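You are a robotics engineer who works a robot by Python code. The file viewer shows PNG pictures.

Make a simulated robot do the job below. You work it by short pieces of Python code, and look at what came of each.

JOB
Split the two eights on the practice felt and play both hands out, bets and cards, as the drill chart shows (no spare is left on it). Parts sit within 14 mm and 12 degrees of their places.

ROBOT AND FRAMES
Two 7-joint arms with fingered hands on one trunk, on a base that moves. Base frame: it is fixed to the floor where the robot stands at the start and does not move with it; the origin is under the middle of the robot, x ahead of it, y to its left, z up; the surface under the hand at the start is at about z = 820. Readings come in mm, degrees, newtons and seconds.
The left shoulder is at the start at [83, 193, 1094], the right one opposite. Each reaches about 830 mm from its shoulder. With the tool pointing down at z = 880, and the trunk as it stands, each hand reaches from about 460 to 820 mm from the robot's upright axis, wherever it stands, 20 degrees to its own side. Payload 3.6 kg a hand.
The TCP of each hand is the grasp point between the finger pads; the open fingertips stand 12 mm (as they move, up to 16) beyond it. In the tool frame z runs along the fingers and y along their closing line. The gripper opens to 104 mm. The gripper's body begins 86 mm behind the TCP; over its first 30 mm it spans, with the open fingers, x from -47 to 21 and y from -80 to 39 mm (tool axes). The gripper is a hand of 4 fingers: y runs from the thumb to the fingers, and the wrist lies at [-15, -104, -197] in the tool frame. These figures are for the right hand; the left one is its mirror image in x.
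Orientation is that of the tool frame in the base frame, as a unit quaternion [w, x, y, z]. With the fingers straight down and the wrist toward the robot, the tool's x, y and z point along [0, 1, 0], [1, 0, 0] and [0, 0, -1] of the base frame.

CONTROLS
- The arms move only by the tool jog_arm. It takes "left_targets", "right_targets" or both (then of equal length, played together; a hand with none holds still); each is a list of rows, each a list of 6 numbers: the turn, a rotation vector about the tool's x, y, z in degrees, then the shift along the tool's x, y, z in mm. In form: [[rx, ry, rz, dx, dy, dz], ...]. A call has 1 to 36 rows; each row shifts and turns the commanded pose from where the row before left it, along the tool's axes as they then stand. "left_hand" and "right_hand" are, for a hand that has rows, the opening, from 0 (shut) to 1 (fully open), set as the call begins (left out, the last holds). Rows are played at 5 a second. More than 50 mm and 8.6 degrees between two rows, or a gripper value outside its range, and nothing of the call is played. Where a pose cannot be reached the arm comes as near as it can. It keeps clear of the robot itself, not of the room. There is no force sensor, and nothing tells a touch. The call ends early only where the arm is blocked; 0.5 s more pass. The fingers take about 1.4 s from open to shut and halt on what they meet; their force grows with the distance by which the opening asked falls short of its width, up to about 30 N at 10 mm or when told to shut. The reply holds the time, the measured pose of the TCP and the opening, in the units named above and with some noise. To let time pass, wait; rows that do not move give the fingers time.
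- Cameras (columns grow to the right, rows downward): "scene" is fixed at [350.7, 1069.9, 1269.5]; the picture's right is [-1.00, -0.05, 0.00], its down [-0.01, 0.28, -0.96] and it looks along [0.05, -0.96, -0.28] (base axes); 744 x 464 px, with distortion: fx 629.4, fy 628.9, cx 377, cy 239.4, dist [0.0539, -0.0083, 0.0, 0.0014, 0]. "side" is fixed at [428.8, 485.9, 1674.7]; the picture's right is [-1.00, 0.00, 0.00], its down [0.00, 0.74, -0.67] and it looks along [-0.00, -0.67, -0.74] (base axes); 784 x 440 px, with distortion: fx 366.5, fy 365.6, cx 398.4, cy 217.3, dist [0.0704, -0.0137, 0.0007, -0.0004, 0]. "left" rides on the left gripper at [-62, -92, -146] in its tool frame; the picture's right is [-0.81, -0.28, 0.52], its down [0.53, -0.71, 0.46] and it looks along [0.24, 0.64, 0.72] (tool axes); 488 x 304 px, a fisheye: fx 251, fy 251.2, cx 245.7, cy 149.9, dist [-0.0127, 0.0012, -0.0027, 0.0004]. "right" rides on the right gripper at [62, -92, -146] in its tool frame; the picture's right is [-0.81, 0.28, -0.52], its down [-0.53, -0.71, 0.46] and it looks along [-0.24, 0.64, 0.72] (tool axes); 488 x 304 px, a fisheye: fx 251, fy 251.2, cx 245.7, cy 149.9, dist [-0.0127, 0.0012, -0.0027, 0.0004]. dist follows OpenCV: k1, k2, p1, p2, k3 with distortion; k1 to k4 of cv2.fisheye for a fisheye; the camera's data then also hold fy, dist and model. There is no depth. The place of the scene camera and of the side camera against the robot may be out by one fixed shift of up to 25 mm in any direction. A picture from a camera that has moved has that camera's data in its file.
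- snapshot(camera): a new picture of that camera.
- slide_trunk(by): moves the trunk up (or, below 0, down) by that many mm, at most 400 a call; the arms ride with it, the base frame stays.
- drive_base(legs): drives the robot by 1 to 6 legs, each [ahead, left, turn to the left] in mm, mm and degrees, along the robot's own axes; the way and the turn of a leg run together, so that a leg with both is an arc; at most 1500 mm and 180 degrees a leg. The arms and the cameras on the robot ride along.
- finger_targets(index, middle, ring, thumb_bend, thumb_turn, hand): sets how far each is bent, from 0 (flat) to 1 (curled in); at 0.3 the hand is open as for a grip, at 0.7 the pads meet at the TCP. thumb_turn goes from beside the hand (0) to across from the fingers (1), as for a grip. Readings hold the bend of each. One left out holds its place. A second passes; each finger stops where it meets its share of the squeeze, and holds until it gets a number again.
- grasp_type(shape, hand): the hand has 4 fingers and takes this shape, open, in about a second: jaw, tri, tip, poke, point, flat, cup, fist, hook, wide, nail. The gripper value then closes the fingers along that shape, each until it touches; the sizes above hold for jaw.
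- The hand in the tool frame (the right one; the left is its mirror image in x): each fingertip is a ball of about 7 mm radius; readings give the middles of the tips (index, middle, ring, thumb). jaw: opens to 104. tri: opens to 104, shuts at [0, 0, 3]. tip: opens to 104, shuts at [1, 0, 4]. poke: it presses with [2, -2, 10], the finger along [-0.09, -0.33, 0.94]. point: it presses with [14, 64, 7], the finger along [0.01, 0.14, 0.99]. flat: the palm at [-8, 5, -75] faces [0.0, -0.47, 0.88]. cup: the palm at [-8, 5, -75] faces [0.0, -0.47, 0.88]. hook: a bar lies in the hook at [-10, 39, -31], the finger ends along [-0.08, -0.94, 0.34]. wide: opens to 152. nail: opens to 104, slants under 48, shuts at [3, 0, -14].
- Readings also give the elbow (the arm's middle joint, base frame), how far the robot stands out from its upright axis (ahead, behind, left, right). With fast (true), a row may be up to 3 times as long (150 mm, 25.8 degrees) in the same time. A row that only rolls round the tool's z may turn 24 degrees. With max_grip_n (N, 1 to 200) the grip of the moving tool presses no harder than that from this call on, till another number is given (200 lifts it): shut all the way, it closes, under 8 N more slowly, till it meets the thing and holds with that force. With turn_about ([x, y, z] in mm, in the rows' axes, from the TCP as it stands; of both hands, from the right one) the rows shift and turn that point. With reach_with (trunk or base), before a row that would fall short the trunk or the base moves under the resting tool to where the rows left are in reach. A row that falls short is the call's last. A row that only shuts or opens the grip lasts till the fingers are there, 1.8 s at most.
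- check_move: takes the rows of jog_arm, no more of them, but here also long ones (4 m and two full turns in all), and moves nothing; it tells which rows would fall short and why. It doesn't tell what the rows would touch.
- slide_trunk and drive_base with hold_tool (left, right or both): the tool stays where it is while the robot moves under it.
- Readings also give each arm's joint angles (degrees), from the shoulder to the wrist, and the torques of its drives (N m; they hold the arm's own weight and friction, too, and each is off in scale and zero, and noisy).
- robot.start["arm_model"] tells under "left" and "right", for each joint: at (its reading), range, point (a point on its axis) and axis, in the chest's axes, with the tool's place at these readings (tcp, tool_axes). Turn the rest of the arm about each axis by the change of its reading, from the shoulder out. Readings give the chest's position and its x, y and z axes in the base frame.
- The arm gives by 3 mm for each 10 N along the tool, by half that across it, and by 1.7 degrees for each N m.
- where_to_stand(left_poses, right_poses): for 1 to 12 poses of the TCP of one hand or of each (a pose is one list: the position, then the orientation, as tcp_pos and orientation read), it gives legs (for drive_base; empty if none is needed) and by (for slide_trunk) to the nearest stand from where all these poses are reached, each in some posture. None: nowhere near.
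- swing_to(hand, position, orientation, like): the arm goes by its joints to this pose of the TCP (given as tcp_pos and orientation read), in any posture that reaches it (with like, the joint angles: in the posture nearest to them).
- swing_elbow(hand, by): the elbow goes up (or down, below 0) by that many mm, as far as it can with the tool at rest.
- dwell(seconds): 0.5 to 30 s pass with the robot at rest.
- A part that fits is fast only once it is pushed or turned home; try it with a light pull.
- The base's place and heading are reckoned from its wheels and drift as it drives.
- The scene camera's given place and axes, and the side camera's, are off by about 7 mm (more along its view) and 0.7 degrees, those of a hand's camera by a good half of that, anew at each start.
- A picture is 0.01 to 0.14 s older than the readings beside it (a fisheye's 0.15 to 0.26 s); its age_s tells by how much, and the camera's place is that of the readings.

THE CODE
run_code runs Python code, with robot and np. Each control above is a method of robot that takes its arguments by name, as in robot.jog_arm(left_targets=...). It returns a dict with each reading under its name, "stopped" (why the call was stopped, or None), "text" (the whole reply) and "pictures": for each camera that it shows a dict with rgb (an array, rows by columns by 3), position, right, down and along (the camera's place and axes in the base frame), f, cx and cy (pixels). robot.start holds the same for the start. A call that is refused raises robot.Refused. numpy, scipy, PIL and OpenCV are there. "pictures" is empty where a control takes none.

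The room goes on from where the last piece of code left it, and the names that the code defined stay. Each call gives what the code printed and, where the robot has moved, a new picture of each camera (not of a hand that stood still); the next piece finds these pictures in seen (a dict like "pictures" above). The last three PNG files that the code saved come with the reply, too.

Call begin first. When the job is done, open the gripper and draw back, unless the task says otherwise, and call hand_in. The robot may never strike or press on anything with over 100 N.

Request:
begin()

```text
The code runs in /workdir/runs/start0.
time_s: 0.0
left_tcp_pos: [472.6, -32.7, 1075.9]
left_orientation: [0.001, 0.707, 0.707, 0.0]
left_opening: 103.8
left_shape: jaw
left_bend: [0.3, 0.3, 0.3, 0.3, 0.97]
left_fingertips: [[-7.0, 58.4, 2.7], [11.0, 59.3, 3.8], [27.9, 59.8, -0.1], [0.2, -59.3, 1.8]]
left_joint angles: [130.6, 14.0, -63.2, 108.8, 66.7, -115.2, 82.7]
left_joint torques: [12.89, 0.85, 7.57, -1.4, -0.45, 0.29, 0.13]
left_elbow: [384.9, 244.1, 1147.1]
right_tcp_pos: [281.1, -423.6, 1050.6]
right_orientation: [0.0, 0.707, 0.707, 0.0]
right_opening: 103.8
right_shape: jaw
right_bend: [0.3, 0.3, 0.3, 0.3, 0.97]
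right_fingertips: [[7.0, 58.8, 3.2], [-11.2, 58.6, 4.0], [-28.3, 59.2, 0.6], [-0.3, -58.0, 1.7]]
right_joint angles: [6.3, 65.3, 86.9, 130.4, 95.5, -112.9, 17.1]
right_joint torques: [1.15, 9.99, 4.82, -1.61, 0.01, 0.63, -0.07]
right_elbow: [35.3, -486.9, 1001.0]
trunk travel left (down, up): [-325.0, 211.0]
robot x, y, heading: [-2.5, 0.5, 0.0]
stands out: [549.0, 279.0, 306.0, 551.0]
chest position: [65.2, -0.4, 1104.9]
chest axes: [[0.8388, 0.0, -0.5444], [0.0, 1.0, 0.0], [0.5444, 0.0, 0.8388]]
at 0 s; pictures: scene, right, left, side
```

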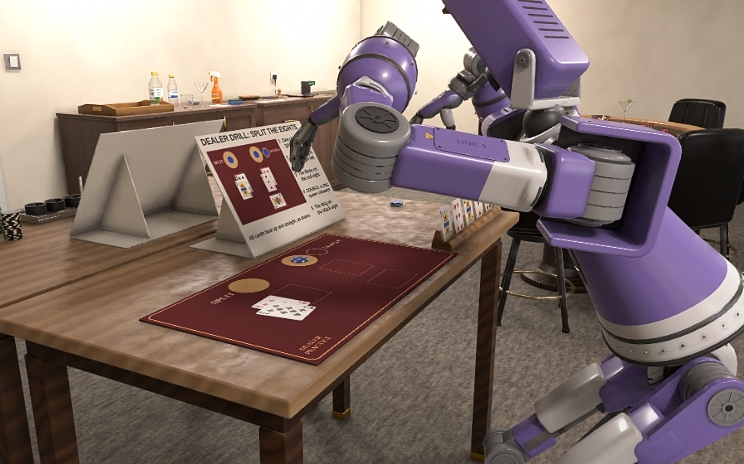

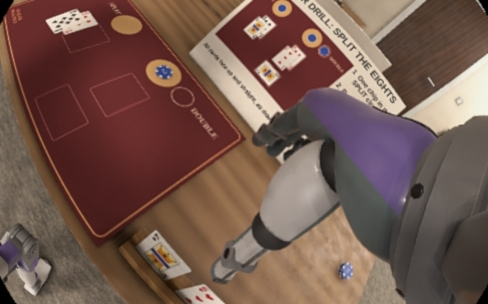

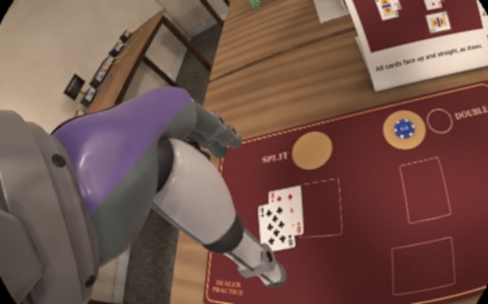

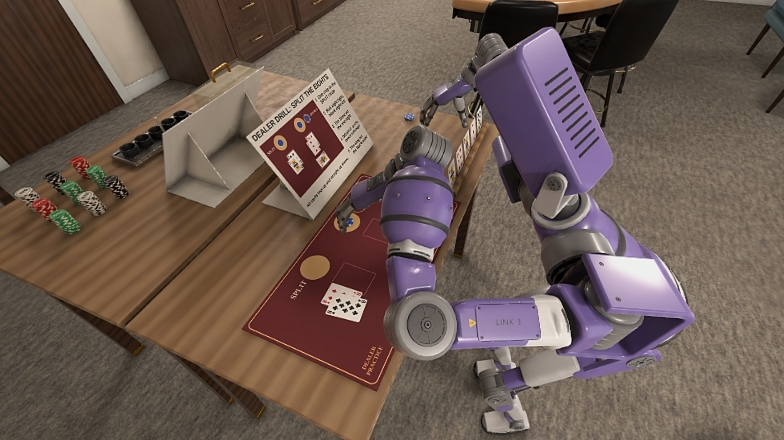

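```python
import numpy as np, cv2, json
from PIL import Image
print(robot.start.keys())
print(robot.start['arm_model'])
P=robot.start['pictures']
for k,v in P.items():
    print(k,{a:(b if a!='rgb' else b.shape) for a,b in v.items()})
def crop(pic,x0,y0,x1,y1,s,name):
    im=Image.fromarray(pic['rgb'][y0:y1,x0:x1]).resize(((x1-x0)*s,(y1-y0)*s),Image.LANCZOS); im.save(name)
crop(P['scene'],170,100,370,270,6,'a.png')
crop(P['side'],230,55,400,230,6,'b.png')
crop(P['right'],0,0,488,304,3,'c.png')
```

```text
dict_keys(['stopped', 'text', 'time_s', 'left_tcp_pos', 'left_orientation', 'left_opening', 'left_shape', 'left_bend', 'left_fingertips', 'left_joint angles', 'left_joint torques', 'left_elbow', 'right_tcp_pos', 'right_orientation', 'right_opening', 'right_shape', 'right_bend', 'right_fingertips', 'right_joint angles', 'right_joint torques', 'right_elbow', 'trunk travel left (down, up)', 'robot x, y, heading', 'stands out', 'chest position', 'chest axes', 'pictures', 'arm_model'])
{'left': {'at': [130.55, 14.0, -63.2, 108.84, 66.65, -115.17, 82.71], 'range': [[-66.0, 170.0], [-23.0, 147.0], [-147.0, 147.0], [2.0, 144.0], [-164.0, 164.0], [-115.0, 115.0], [-172.0, 172.0]], 'point': [[20.0, 124.6, 0.0], [20.0, 192.6, 0.0], [89.0, 215.3, 59.0], [246.3, 242.8, 210.9], [232.2, 158.6, 256.2], [161.6, -17.2, 305.8], [213.3, -17.2, 287.0]], 'axis': [[0.0, -1.0, 0.0], [-0.6501, 0.0, 0.7598], [-0.7373, -0.2419, -0.6308], [0.6632, -0.4375, -0.6073], [0.3603, 0.8978, -0.2534], [-0.3395, -0.1268, -0.932], [-0.9396, 0.0, 0.3423]], 'slides': [False, False, False, False, False, False, False], 'tcp': [356.6, -32.2, 197.2], 'tool_axes': [[0.0, 1.0, 0.0], [0.8388, 0.0, 0.5444], [0.5444, 0.0, -0.8388]]}, 'right': {'at': [6.3, 65.29, 86.88, 130.36, 95.47, -112.9, 17.07], 'range': [[-66.0,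 170.0], [-23.0, 147.0], [-147.0, 147.0], [2.0, 144.0], [-164.0, 164.0], [-115.0, 115.0], [-172.0, 172.0]], 'point': [[20.0, -124.6, 0.0], [20.0, -192.6, 0.0], [24.3, -277.6, -38.9], [33.0, -488.2, -103.2], [27.2, -491.4, -6.7], [14.6, -438.5, 181.4], [66.3, -438.4, 162.6]], 'axis': [[0.0, -1.0, 0.0], [-0.994, 0.0, -0.1097], [0.0459, -0.9084, -0.4155], [-0.9979, -0.0228, -0.0603], [-0.0643, 0.2702, 0.9606], [0.1007, -0.956, 0.2756], [0.9396, 0.0003, -0.3423]], 'slides': [False, False, False, False, False, False, False], 'tcp': [209.6, -423.4, 72.8], 'tool_axes': [[-0.0003, 1.0, 0.0001], [0.8389, 0.0002, 0.5444], [0.5444, 0.0002, -0.8389]]}}
scene {'position': array([ 350.7, 1069.9, 1269.5]), 'right': array([-0.9988, -0.0495,  0.    ]), 'down': array([-0.0138,  0.2787, -0.9603]), 'along': array([ 0.0476, -0.9591, -0.279 ]), 'f': 629.4, 'cx': 377.0, 'cy': 239.4, 'fy': 628.9, 'dist': array([ 0.0539, -0.0083,  0.    ,  0.0014,  0.    ]), 'model': 'radial', 'age_s': 0.103, 'rgb': (464, 744, 3)}
right {'position': array([ 189.3, -361.1, 1199. ]), 'right': array([ 0.2746, -0.8097,  0.5184]), 'down': array([-0.7125, -0.5335, -0.4558]), 'along': array([ 0.6457, -0.2443, -0.7235]), 'f': 251.0, 'cx': 245.7, 'cy': 149.9, 'fy': 251.2, 'dist': array([-0.0127,  0.0012, -0.0027,  0.0004]), 'model': 'fisheye', 'age_s': 0.222, 'rgb': (304, 488, 3)}
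left {'position': array([ 379.5,  -94.7, 1222.8]), 'right': array([-0.275 , -0.8106, -0.517 ]), 'down': array([-0.7131,  0.5327, -0.4559]), 'along': array([ 0.645 ,  0.2432, -0.7245]), 'f': 251.0, 'cx': 245.7, 'cy': 149.9, 'fy': 251.2, 'dist': array([-0.0127,  0.0012, -0.0027,  0.0004]), 'model': 'fisheye', 'age_s': 0.217, 'rgb': (304, 488, 3)}
side {'position': array([ 428.8,  485.9, 1674.7]), 'right': array([-1.    ,  0.0017,  0.    ]), 'down': array([ 0.0013,  0.7442, -0.668 ]), 'along': array([-0.0011, -0.668 , -0.7442]), 'f': 366.5, 'cx': 398.4, 'cy': 217.3, 'fy': 365.6, 'dist': array([ 0.0704, -0.0137,  0.0007, -0.0004,  0.    ]), 'model': 'radial', 'age_s': 0.109, 'rgb': (440, 784, 3)}
at 0 s; pictures: a.png, b.png, c.png
```

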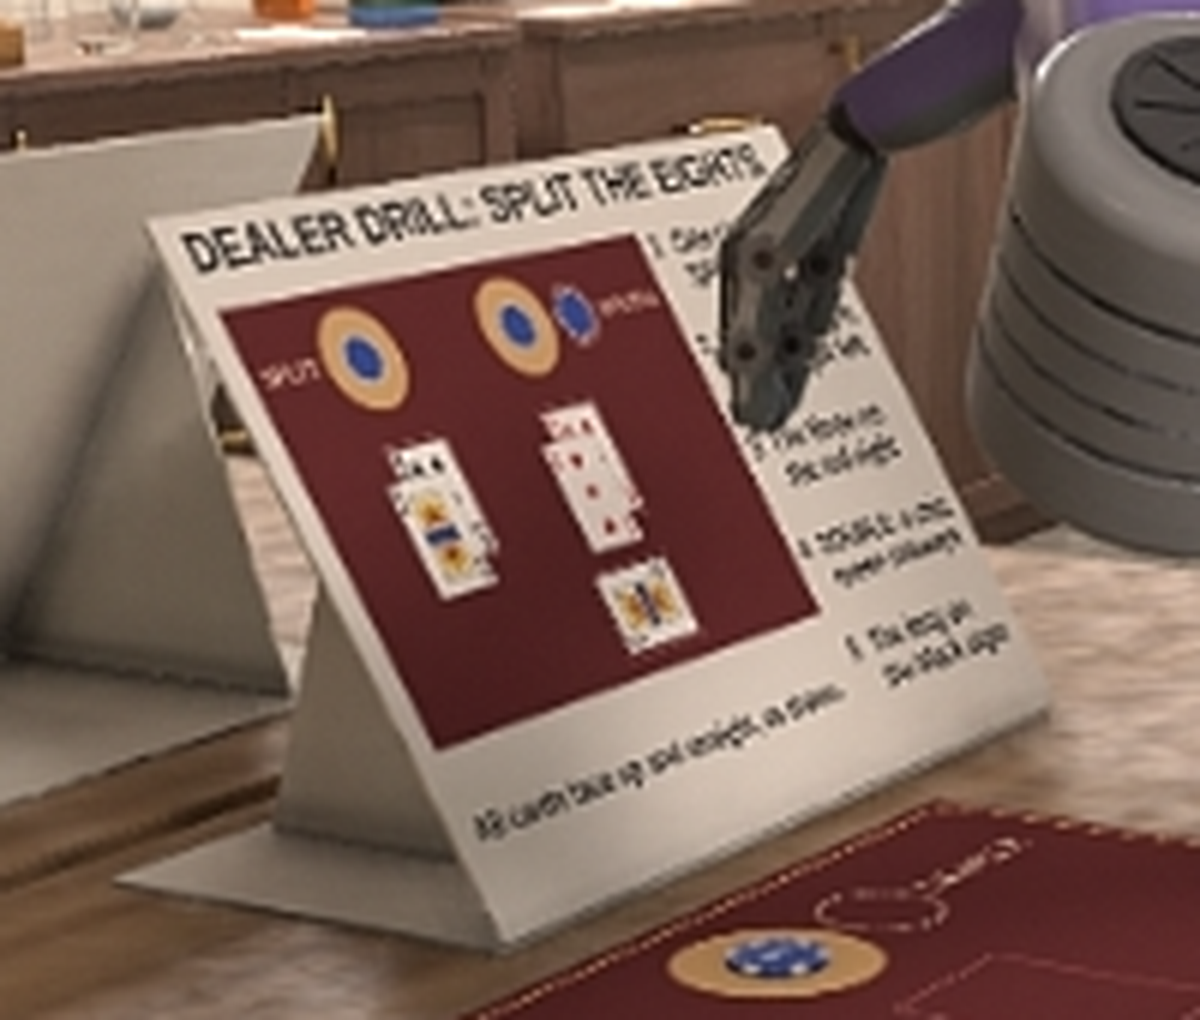

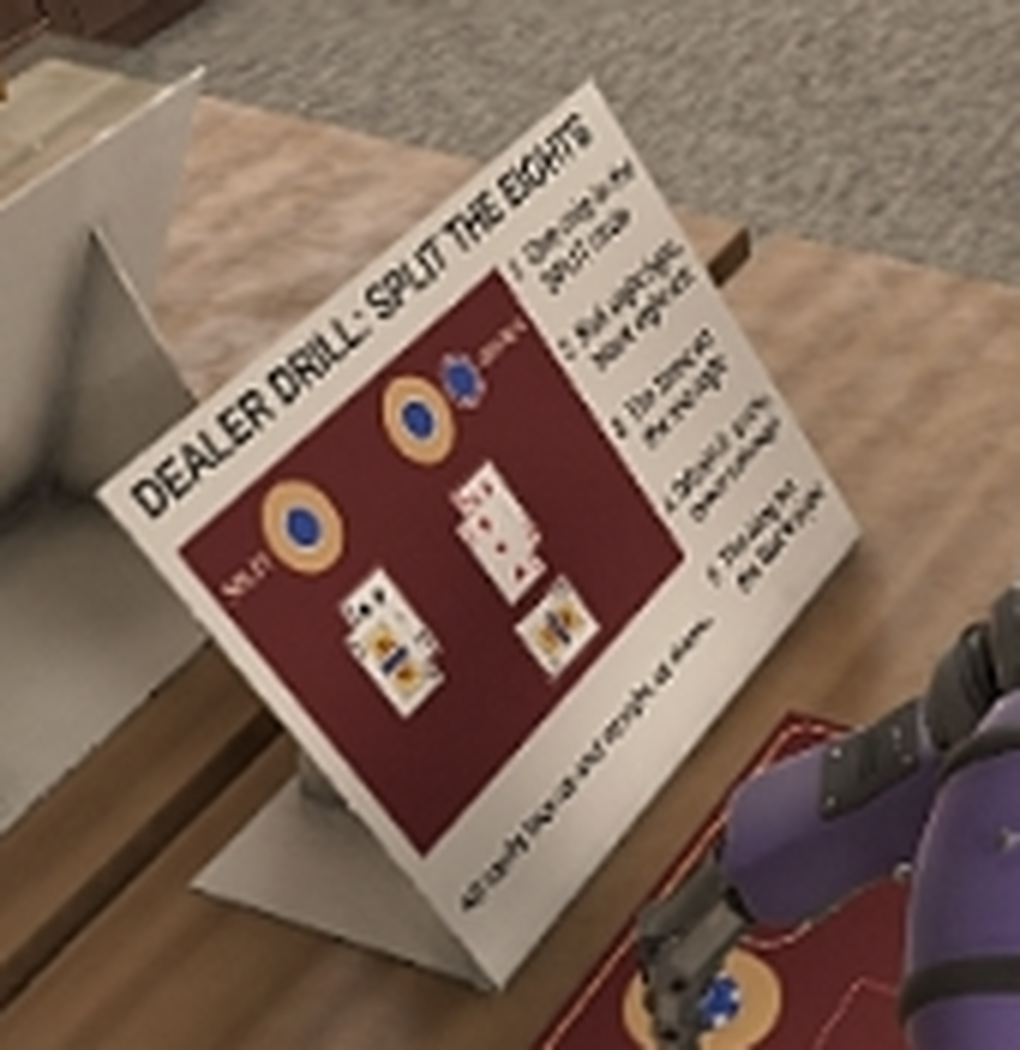

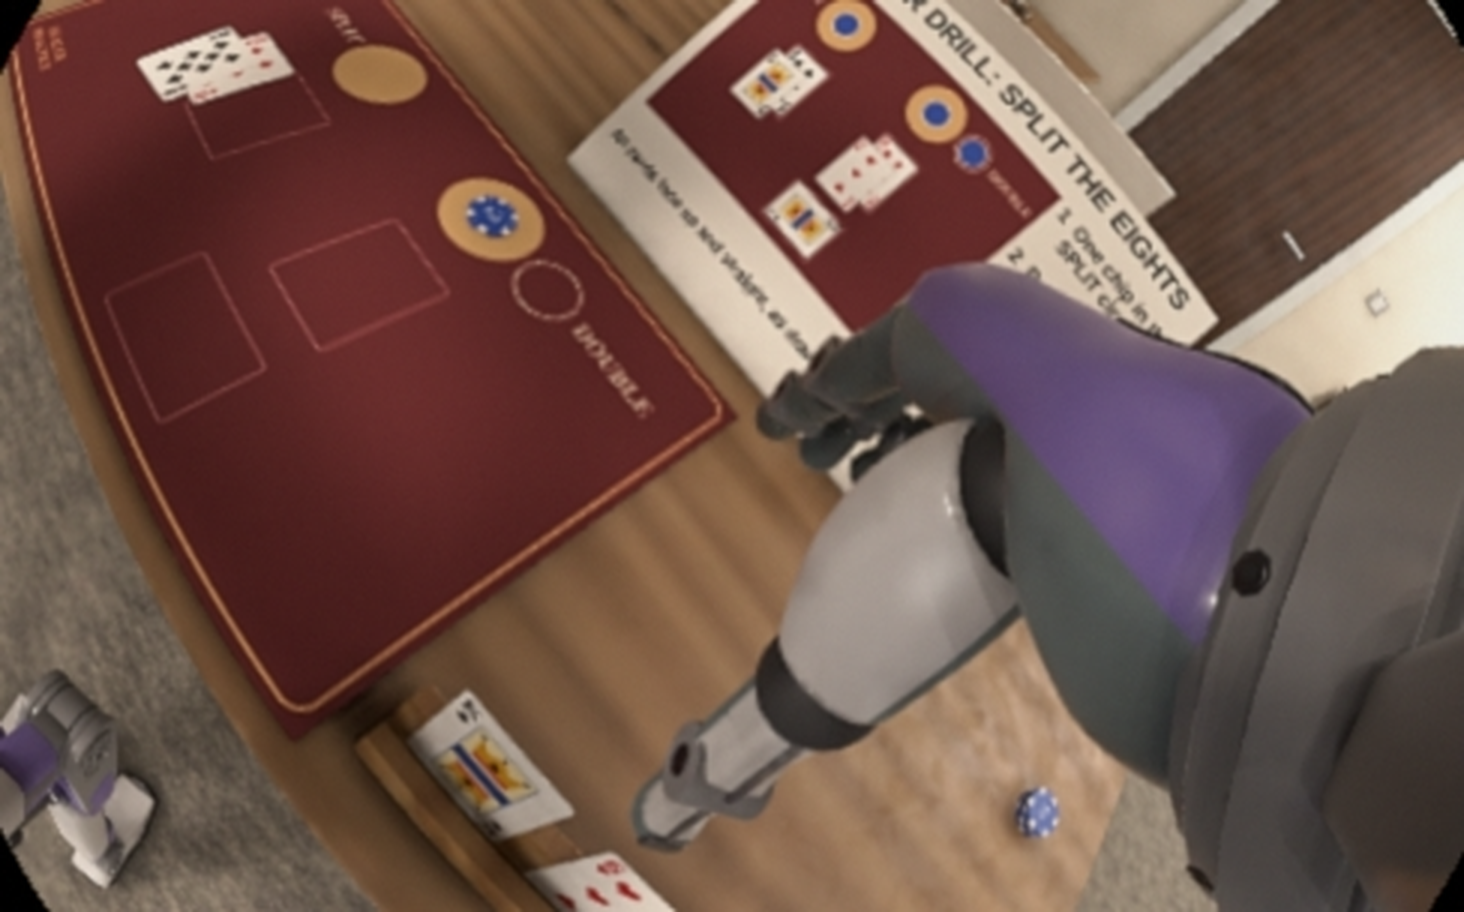

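```python
from scipy.spatial.transform import Rotation as Rot
def proj(pic,Pw):
    Pw=np.asarray(Pw,float); sh=Pw.shape[:-1]
    d=Pw.reshape(-1,3)-np.asarray(pic['position'])
    X=d@np.asarray(pic['right']);Y=d@np.asarray(pic['down']);Z=d@np.asarray(pic['along'])
    k=pic['dist']
    if pic['model']=='fisheye':
        r=np.hypot(X,Y)+1e-9; th=np.arctan2(r,Z)
        td=th*(1+k[0]*th**2+k[1]*th**4+k[2]*th**6+k[3]*th**8)
        u=pic['f']*td*X/r+pic['cx']; v=pic['fy']*td*Y/r+pic['cy']
        u[th>1.5]=-1e4
    else:
        x=X/Z;y=Y/Z;r2=x*x+y*y
        rad=1+k[0]*r2+k[1]*r2**2+k[4]*r2**3
        xd=x*rad+2*k[2]*x*y+k[3]*(r2+2*x*x); yd=y*rad+k[2]*(r2+2*y*y)+2*k[3]*x*y
        u=pic['f']*xd+pic['cx'];v=pic['fy']*yd+pic['cy']
        u[(Z<=0)|(r2>3)]=-1e4
    return np.stack([u,v],-1).reshape(sh+(2,))
def ray(pic,uv):
    uv=np.asarray(uv,float).reshape(-1,2)
    K=np.array([[pic['f'],0,pic['cx']],[0,pic['fy'],pic['cy']],[0,0,1]])
    if pic['model']=='fisheye':
        xd=(uv[:,0]-pic['cx'])/pic['f'];yd=(uv[:,1]-pic['cy'])/pic['fy'];td=np.hypot(xd,yd)+1e-12
        k=pic['dist'];th=td.copy()
        for _ in range(20):
            th=td/(1+k[0]*th**2+k[1]*th**4+k[2]*th**6+k[3]*th**8)
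        c=np.stack([np.sin(th)*xd/td,np.sin(th)*yd/td,np.cos(th)],-1)
    else:
        n=cv2.undistortPoints(uv.reshape(-1,1,2),K,np.asarray(pic['dist'],float)).reshape(-1,2)
        c=np.c_[n,np.ones(len(n))];c/=np.linalg.norm(c,axis=1)[:,None]
    return c@np.array([pic['right'],pic['down'],pic['along']])
def onz(pic,uv,z):
    d=ray(pic,uv);p=np.asarray(pic['position'])
    return np.squeeze(p+d*((z-p[2])/d[:,2])[:,None])
def tri(obs):
    A=np.zeros((3,3));b=np.zeros(3)
    for pic,uv in obs:
        d=ray(pic,uv)[0];M=np.eye(3)-np.outer(d,d);A+=M;b+=M@np.asarray(pic['position'])
    X=np.linalg.solve(A,b)
    return X,[np.round(proj(pic,X)-uv,1) for pic,uv in obs]
def ortho(pic,x0,x1,y0,y1,z,s=2,name=None,grid=50):
    # picture up = +x, picture left = +y
    xs=x1-(np.arange(int((x1-x0)*s))+.5)/s; ys=y1-(np.arange(int((y1-y0)*s))+.5)/s
    Y,X=np.meshgrid(ys,xs)
    uv=proj(pic,np.stack([X,Y,np.full_like(X,z)],-1)).astype(np.float32)
    im=cv2.remap(pic['rgb'],uv[...,0],uv[...,1],cv2.INTER_CUBIC)
    if grid:
        im=im.copy()
        for x in np.arange(np.ceil(x0/grid)*grid,x1,grid):
            r=int((x1-x)*s)
            cv2.putText(im,str(int(x)),(2,r+4),0,0.4,(0,255,255),1)
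            for y in np.arange(np.ceil(y0/grid)*grid,y1,grid):
                c=int((y1-y)*s); cv2.drawMarker(im,(c,r),(0,255,255),cv2.MARKER_CROSS,7,1)
        for y in np.arange(np.ceil(y0/grid)*grid,y1,grid):
            cv2.putText(im,str(int(y)),(int((y1-y)*s)-12,12),0,0.4,(0,255,255),1)
    if name: Image.fromarray(im).save(name)
    return im
ortho(P['left'],200,750,-500,350,820,1.5,'a.png')
ortho(P['right'],150,750,-850,250,820,1.3,'b.png')
ortho(P['side'],150,750,-850,350,820,1.2,'c.png');
```

```text
at 0 s; pictures: a.png, b.png, c.png
```

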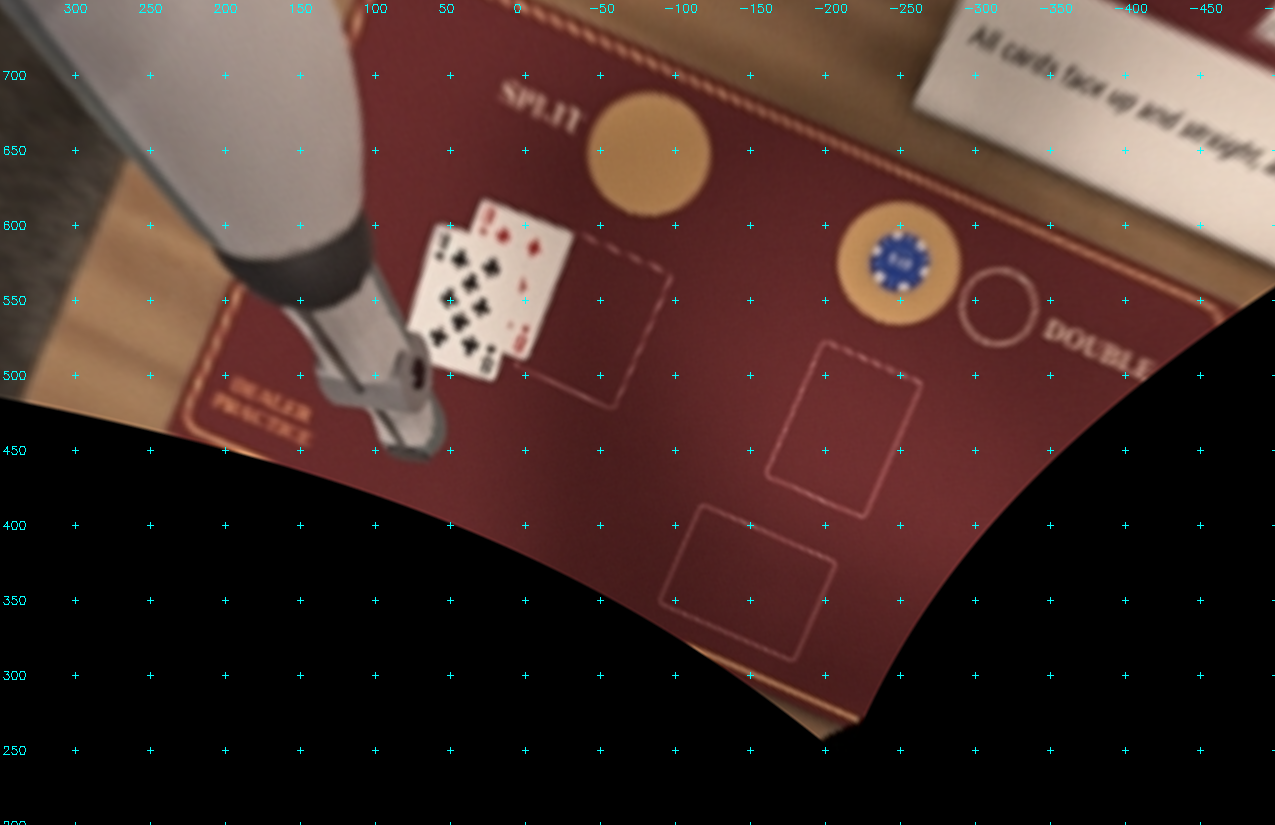

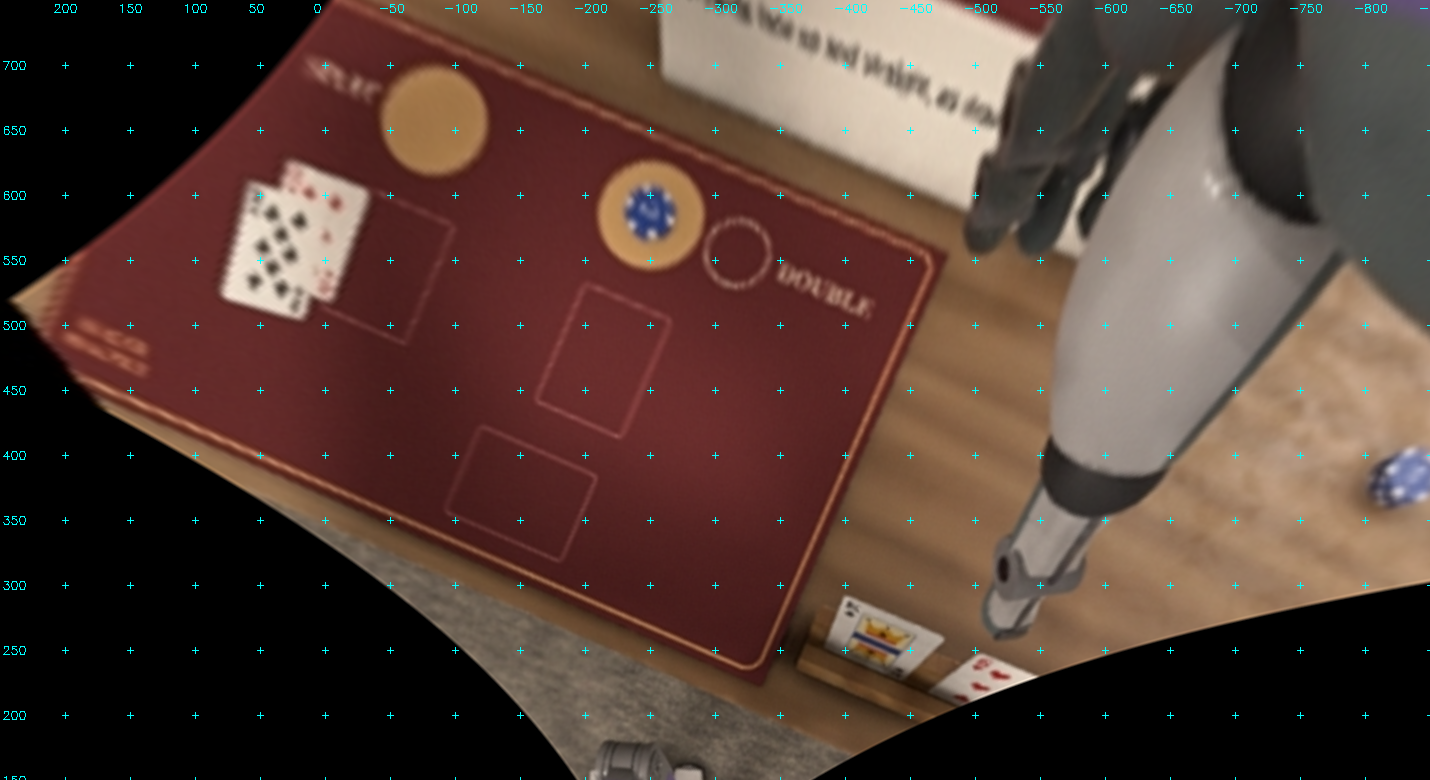

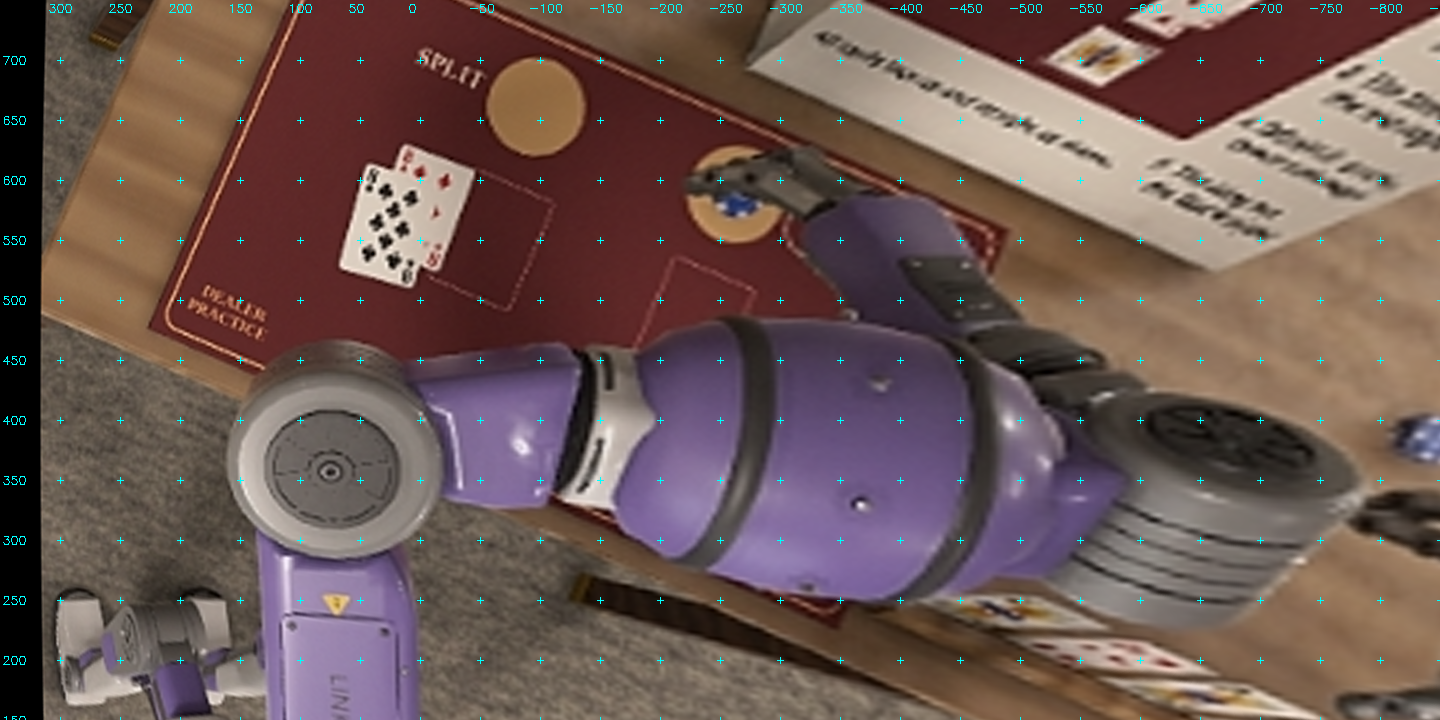

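```python
crop(P['scene'],375,180,525,265,8,'a.png')
crop(P['side'],395,85,515,200,8,'b.png')
crop(P['scene'],130,220,470,380,4,'c.png')
```

```text
at 0 s; pictures: a.png, b.png, c.png
```

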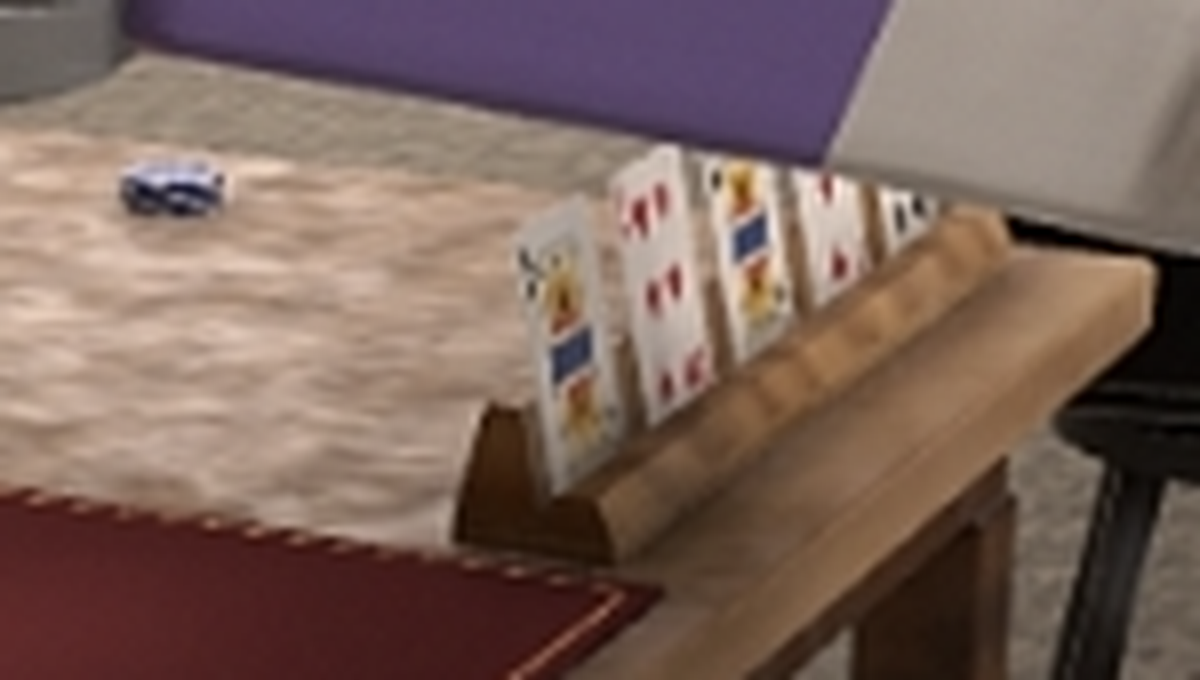

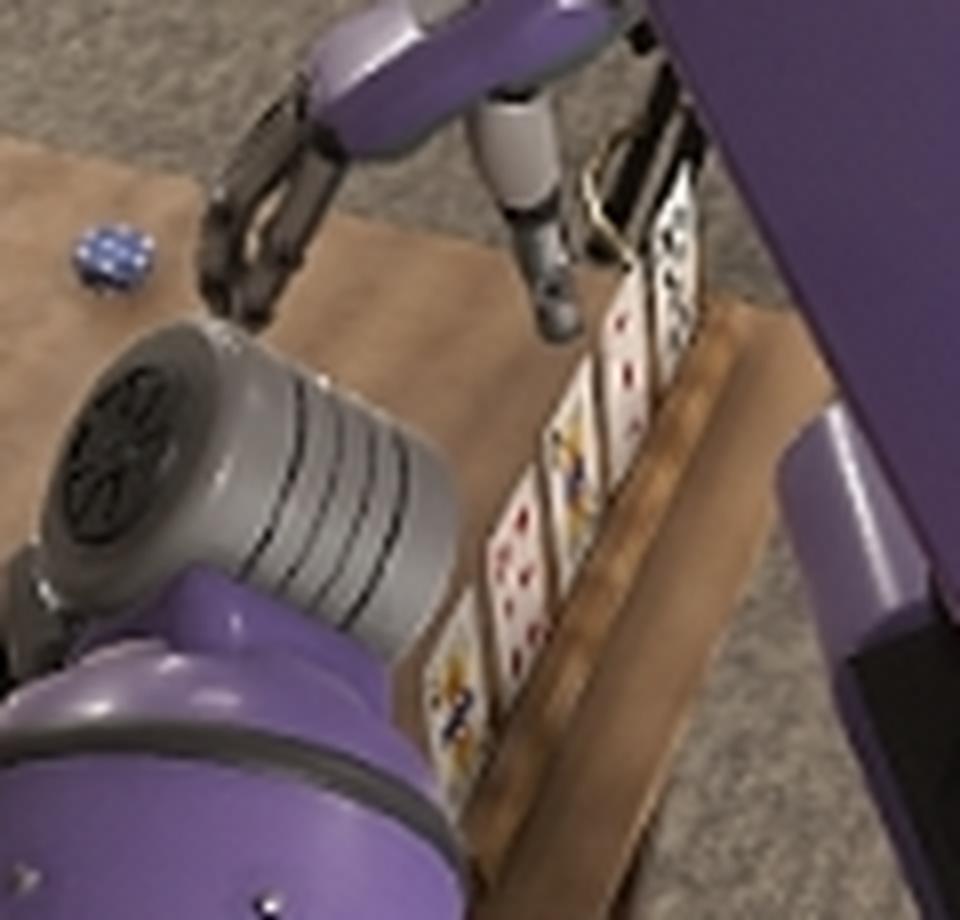

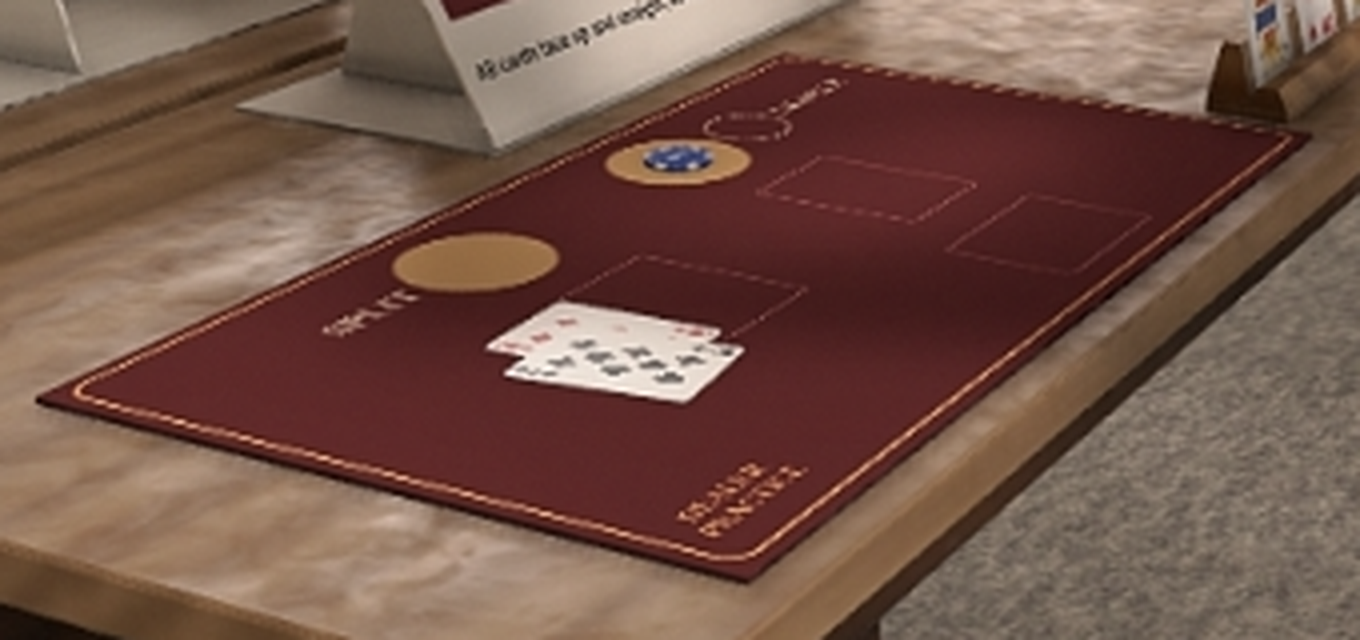

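```python
rs=[robot.dwell(seconds=0.5) for _ in range(4)]
for r in rs: print(r['right_tcp_pos'],r['right_orientation'],r['left_tcp_pos'],r['robot x, y, heading'],r['right_joint torques'])
print(rs[-1]['text'])
s=robot.snapshot(camera='right'); print(s.keys(), s['text'])
print('chair leg',onz(P['scene'],[(565,332),(497,325),(520,290)],0))
print('table legs',onz(P['scene'],[(478,458),(341,417)],0), onz(P['side'],[(459,257)],0))
print('table corners',onz(P['scene'],[(290,402),(519,212)],817))
print('wheel',onz(P['side'],[(505,425),(495,385)],50))
```

```text
[281.1, -423.6, 1050.6] [0.0, 0.707, 0.707, 0.0] [472.6, -32.7, 1075.9] [-2.5, 0.5, 0.0] [1.11, 9.97, 4.84, -1.59, 0.03, 0.62, -0.07]
[281.1, -423.6, 1050.6] [0.0, 0.707, 0.707, 0.0] [472.6, -32.7, 1075.9] [-2.5, 0.5, 0.0] [1.17, 9.99, 4.73, -1.6, 0.03, 0.64, -0.06]
[281.1, -423.6, 1050.6] [0.0, 0.707, 0.707, 0.0] [472.6, -32.7, 1075.9] [-2.5, 0.5, 0.0] [1.03, 9.94, 4.79, -1.62, 0.02, 0.63, -0.06]
[281.1, -423.6, 1050.6] [0.0, 0.707, 0.707, 0.0] [472.6, -32.7, 1075.9] [-2.5, 0.5, 0.0] [1.16, 9.89, 4.7, -1.6, 0.01, 0.64, -0.06]
time_s: 2.0
left_tcp_pos: [472.6, -32.7, 1075.9]
left_orientation: [0.001, 0.707, 0.707, 0.0]
left_opening: 103.8
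left_shape: jaw
left_bend: [0.3, 0.3, 0.3, 0.3, 0.97]
left_fingertips: [[-7.0, 58.4, 2.7], [11.0, 59.3, 3.8], [27.9, 59.8, -0.1], [0.2, -59.3, 1.8]]
left_joint angles: [130.6, 14.0, -63.2, 108.8, 66.6, -115.2, 82.7]
left_joint torques: [13.07, 0.82, 7.61, -1.5, -0.45, 0.3, 0.11]
left_elbow: [384.9, 244.1, 1147.1]
right_tcp_pos: [281.1, -423.6, 1050.6]
right_orientation: [0.0, 0.707, 0.707, 0.0]
right_opening: 103.8
right_shape: jaw
right_bend: [0.3, 0.3, 0.3, 0.3, 0.97]
right_fingertips: [[7.0, 58.8, 3.2], [-11.2, 58.6, 4.0], [-28.3, 59.2, 0.6], [-0.3, -58.0, 1.7]]
right_joint angles: [6.3, 65.3, 86.9, 130.4, 95.5, -112.9, 17.1]
right_joint torques: [1.16, 9.89, 4.7, -1.6, 0.01, 0.64, -0.06]
right_elbow: [35.3, -486.9, 1001.0]
trunk travel left (down, up): [-325.0, 211.0]
robot x, y, heading: [-2.5, 0.5, 0.0]
stands out: [549.0, 279.0, 306.0, 551.0]
chest position: [65.1, -0.4, 1104.9]
chest axes: [[0.8388, 0.0, -0.5444], [0.0, 1.0, 0.0], [0.5444, 0.0, 0.8388]]
dict_keys(['stopped', 'text', 'taken', 'pictures']) taken
chair leg [[ -407.86070753 -1753.84401289     0.        ]
 [  -95.89259153 -1817.07808049     0.        ]
 [ -289.49032702 -2310.74542935     0.        ]]
table legs [[ 109.42652163 -742.12697814    0.        ]
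 [ 583.58948012 -959.97532855    0.        ]] [  88.59527529 -718.35363502    0.        ]
table corners [[ 506.89638423  312.78629823  817.        ]
 [  14.52893734 -803.23243988  817.        ]]
wheel [[ 14.46768139 113.21332624  50.        ]
 [ 25.43539197 -31.08847892  50.        ]]
at 2 s; pictures: scene, side
```

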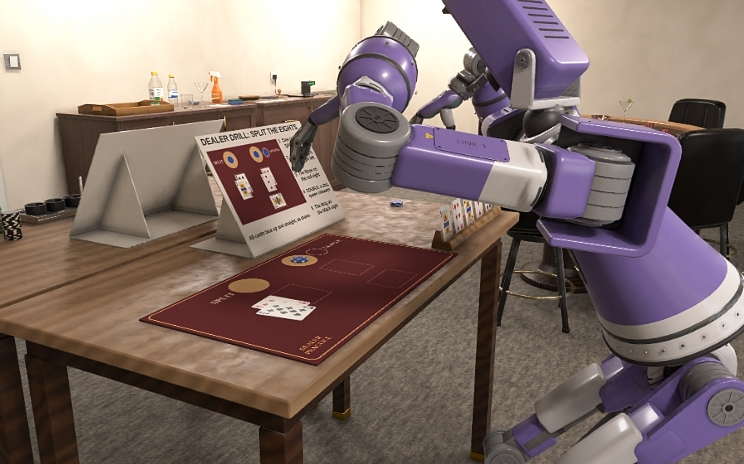

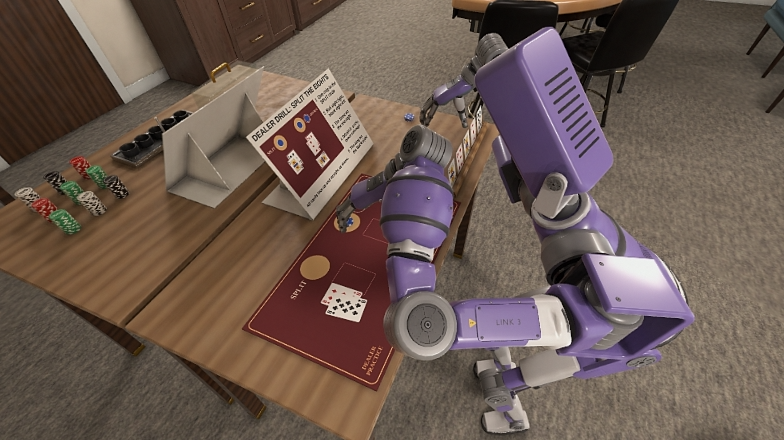

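```python
from scipy.optimize import least_squares
from scipy.spatial.transform import Slerp
AM=robot.start['arm_model']
S=dict(rs[-1])   # last readings
def q2R(q): return Rot.from_quat([q[1],q[2],q[3],q[0]]).as_matrix()
def R2q(R):
    x,y,z,w=Rot.from_matrix(R).as_quat(); return [float(w),float(x),float(y),float(z)]
def Rz(a): return Rot.from_euler('z',a,degrees=True).as_matrix()
def Rx(a): return Rot.from_euler('x',a,degrees=True).as_matrix()
def Ry(a): return Rot.from_euler('y',a,degrees=True).as_matrix()
RD=np.array([[0,1,0],[1,0,0],[0,0,-1.]]).T
def fk(h,q,cp=None,ca=None,allp=False):
    m=AM[h]; R=np.eye(3); t=np.zeros(3); pts=[];axs=[]
    for i in range(7):
        p=np.array(m['point'][i]);a=np.array(m['axis'][i]);a=a/np.linalg.norm(a)
        pts.append(R@p+t);axs.append(R@a)
        Ri=Rot.from_rotvec(a*np.radians(q[i]-m['at'][i])).as_matrix()
        t=R@(p-Ri@p)+t; R=R@Ri
    cp=np.array(S['chest position'] if cp is None else cp); C=np.array(S['chest axes'] if ca is None else ca).T
    pos=cp+C@(R@np.array(m['tcp'])+t); Ro=C@R@np.array(m['tool_axes']).T
    if allp: return pos,Ro,[cp+C@p for p in pts],[C@a for a in axs]
    return pos,Ro
def ik(h,p,R,q0=None,cp=None,ca=None,w=0.02):
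    q0=np.array(S[h+'_joint angles'] if q0 is None else q0,float); rg=np.array(AM[h]['range'])
    def f(q):
        a,b=fk(h,q,cp,ca)
        return np.r_[a-p,np.degrees(Rot.from_matrix(b@R.T).as_rotvec())*3,w*(q-q0)]
    r=least_squares(f,np.clip(q0,rg[:,0]+1.01,rg[:,1]-1.01),bounds=(rg[:,0]+1,rg[:,1]-1))
    return np.round(r.x,1),round(float(np.linalg.norm(r.fun[:6])),1)
def pose(h): return np.array(S[h+'_tcp_pos'],float),q2R(S[h+'_orientation'])
def upd(r,show=True):
    global S
    S=dict(r)
    if r.get('stopped'): print('STOPPED:',r['stopped'])
    return r
def st(h='right'):
    p,R=pose(h)
    print(h,'t',S['time_s'],'p',p,'z',np.round(R[:,2],3),'y',np.round(R[:,1],3),'open',S[h+'_opening'],'q',S[h+'_joint angles'],'elb',S[h+'_elbow'])
def mkrows(p0,R0,way,mm=30,deg=6):
    rows=[];pc,Rc=np.array(p0,float),R0
    for p1,R1 in way:
        p1=np.array(p1,float); rv=Rot.from_matrix(Rc.T@R1).as_rotvec()
        n=int(max(1,np.ceil(np.linalg.norm(p1-pc)/mm-1e-6),np.ceil(np.degrees(np.linalg.norm(rv))/deg-1e-6)))
        pa,Ra=pc.copy(),Rc.copy()
        for i in range(1,n+1):
            pn=pa+(p1-pa)*i/n;Rn=Ra@Rot.from_rotvec(rv*i/n).as_matrix()
            rows.append([float(x) for x in np.r_[np.degrees(Rot.from_matrix(Rc.T@Rn).as_rotvec()),Rc.T@(pn-pc)]])
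            pc,Rc=pn,Rn
    return rows
for h in('left','right'):
    a,b,pts,_=fk(h,S[h+'_joint angles'],allp=True);print(a,np.round(b,3),np.round(pts))
p,R=pose('right')
r=robot.check_move(right_targets=mkrows(p,R,[([200,-560,1050],Rz(-30)@RD)]))
print(r)
```

```text
[ 471.88158496  -32.42981335 1076.60518082] [[-0.001  1.     0.001]
 [ 1.     0.001  0.   ]
 [ 0.     0.001 -1.   ]] [[  82.  124. 1094.]
 [  82.  192. 1094.]
 [ 172.  215. 1106.]
 [ 386.  242. 1148.]
 [ 399.  158. 1194.]
 [ 367.  -18. 1274.]
 [ 400.  -18. 1230.]]
[ 280.49467746 -423.59159043 1051.93054041] [[-0.001  1.     0.   ]
 [ 1.     0.001 -0.   ]
 [-0.     0.    -1.   ]] [[  82. -125. 1094.]
 [  82. -193. 1094.]
 [  64. -278. 1059.]
 [  37. -489. 1000.]
 [  84. -492. 1085.]
 [ 176. -439. 1249.]
 [ 209. -439. 1205.]]
{'stopped': None, 'text': 'every row is in reach\nright fingertips at the last pose, as now bent (base frame): [[254.0, -584.0, 1048.0], [246.0, -599.0, 1047.0], [237.0, -614.0, 1051.0], [149.0, -530.0, 1049.0]]', 'every row is in reach': '', 'right fingertips at the last pose, as now bent (base frame)': [[254.0, -584.0, 1048.0], [246.0, -599.0, 1047.0], [237.0, -614.0, 1051.0], [149.0, -530.0, 1049.0]], 'pictures': {}}
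at 2 s; pictures: scene, side
```

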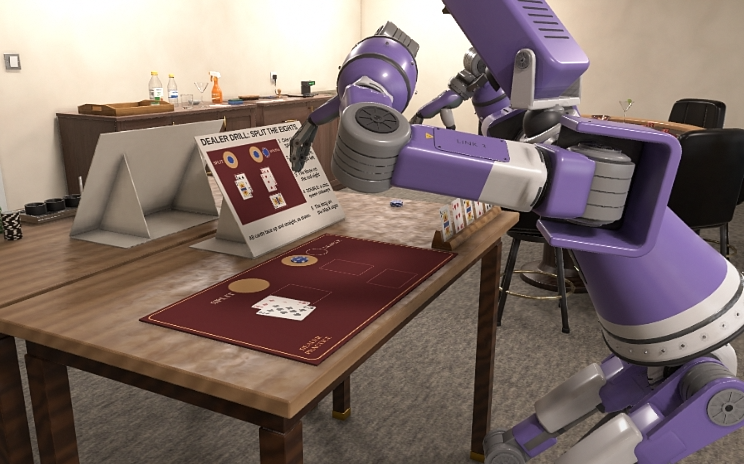

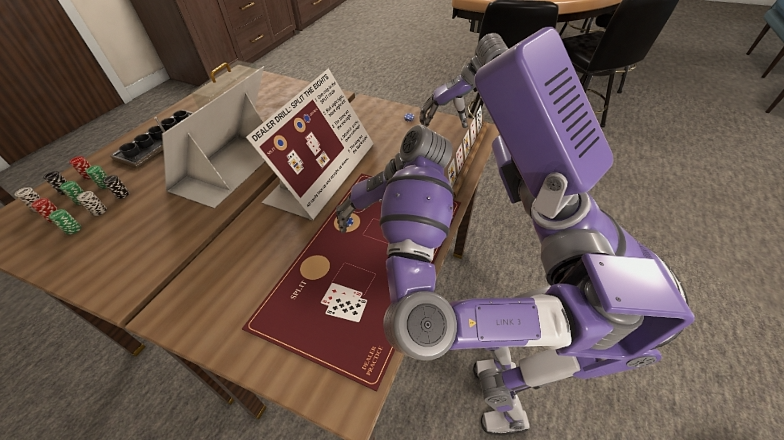

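```python
CMD={h:pose(h) for h in('left','right')}
PICS=[]
def sync(h): CMD[h]=pose(h)
def go(h,way,mm=30,deg=6,hand=None,check=True,extra=0,**kw):
    if isinstance(way,tuple): way=[way]
    rows=mkrows(*CMD[h],way,mm,deg)+[[0]*6]*extra
    if check and len(rows)<=36:
        c=robot.check_move(**{h+'_targets':rows})
        if 'every row is in reach' not in c['text']:
            print('CHECK:',c['text']); raise Exception('not in reach')
    r=None
    for i in range(0,len(rows),36):
        a={h+'_targets':rows[i:i+36]}
        if hand is not None and i==0: a[h+'_hand']=float(hand)
        a.update(kw)
        r=upd(robot.jog_arm(**a))
        if r['stopped']:
            sync(h); print(r['text']); raise Exception('stopped')
    CMD[h]=(np.array(way[-1][0],float),way[-1][1])
    p,R=pose(h)
    print(h,'err',np.round(p-CMD[h][0],1),np.round(np.degrees(Rot.from_matrix(R@CMD[h][1].T).as_rotvec()),1),'open',S[h+'_opening'],'q',S[h+'_joint angles'])
    return r
def snap(c,n=1):
    ps=[robot.snapshot(camera=c)['pictures'][c] for _ in range(n)]
    p=dict(ps[-1])
    if n>1: p['rgb']=np.round(np.mean([q['rgb'] for q in ps],0)).astype(np.uint8)
    p['S']={k:v for k,v in S.items() if k not in('pictures','text')}; p['cam']=c
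    PICS.append(p); return p
def big(pic,name,s=3): Image.fromarray(pic['rgb']).resize((pic['rgb'].shape[1]*s,pic['rgb'].shape[0]*s),Image.BICUBIC).save(name)
P0={k:dict(v,S={a:b for a,b in robot.start.items() if a not in('pictures','text','arm_model')},cam=k) for k,v in P.items()}
r=go('right',([170,-600,1050],Rz(-40)@RD))
print(r['text'])
upd(robot.dwell(seconds=0.5))
A1=snap('right',3); big(A1,'a.png')
```

```text
right err [-3.3  0.   1.6] [-0.1 -0.2  0.1] open 103.8 q [-35.3, 48.5, 117.8, 112.4, 81.5, -100.3, 12.8]
time_s: 3.9
left_tcp_pos: [472.6, -32.7, 1075.8]
left_orientation: [0.001, 0.707, 0.707, 0.0]
left_opening: 103.8
left_shape: jaw
left_bend: [0.3, 0.3, 0.3, 0.3, 0.97]
left_fingertips: [[-7.0, 58.4, 2.7], [11.0, 59.3, 3.8], [27.9, 59.8, -0.1], [0.2, -59.3, 1.8]]
left_joint angles: [130.2, 14.1, -63.4, 109.0, 66.5, -115.0, 82.8]
left_joint torques: [13.45, 0.52, 7.87, -1.66, -0.44, 0.24, 0.1]
left_elbow: [386.1, 242.0, 1148.9]
right_tcp_pos: [166.7, -600.0, 1051.6]
right_orientation: [0.001, 0.906, 0.423, 0.001]
right_opening: 103.8
right_shape: jaw
right_bend: [0.3, 0.3, 0.3, 0.3, 0.97]
right_fingertips: [[7.0, 58.8, 3.2], [-11.2, 58.6, 4.0], [-28.3, 59.2, 0.6], [-0.3, -58.0, 1.7]]
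right_joint angles: [-35.3, 48.5, 117.8, 112.4, 81.5, -100.3, 12.8]
right_joint torques: [-4.22, 3.89, 6.26, -0.36, -0.02, 0.75, -0.03]
right_elbow: [-97.1, -443.8, 1037.7]
right joints allow a turn about the tool's z of: [60.0, -90.0]
trunk travel left (down, up): [-325.0, 211.0]
robot x, y, heading: [-2.5, 0.5, 0.0]
stands out: [549.0, 279.0, 307.0, 672.0]
chest position: [65.2, -0.2, 1106.2]
chest axes: [[0.84, 0.0, -0.5426], [0.0, 1.0, 0.0], [0.5426, 0.0, 0.84]]
at 4 s; pictures: scene, right, side, a.png
```

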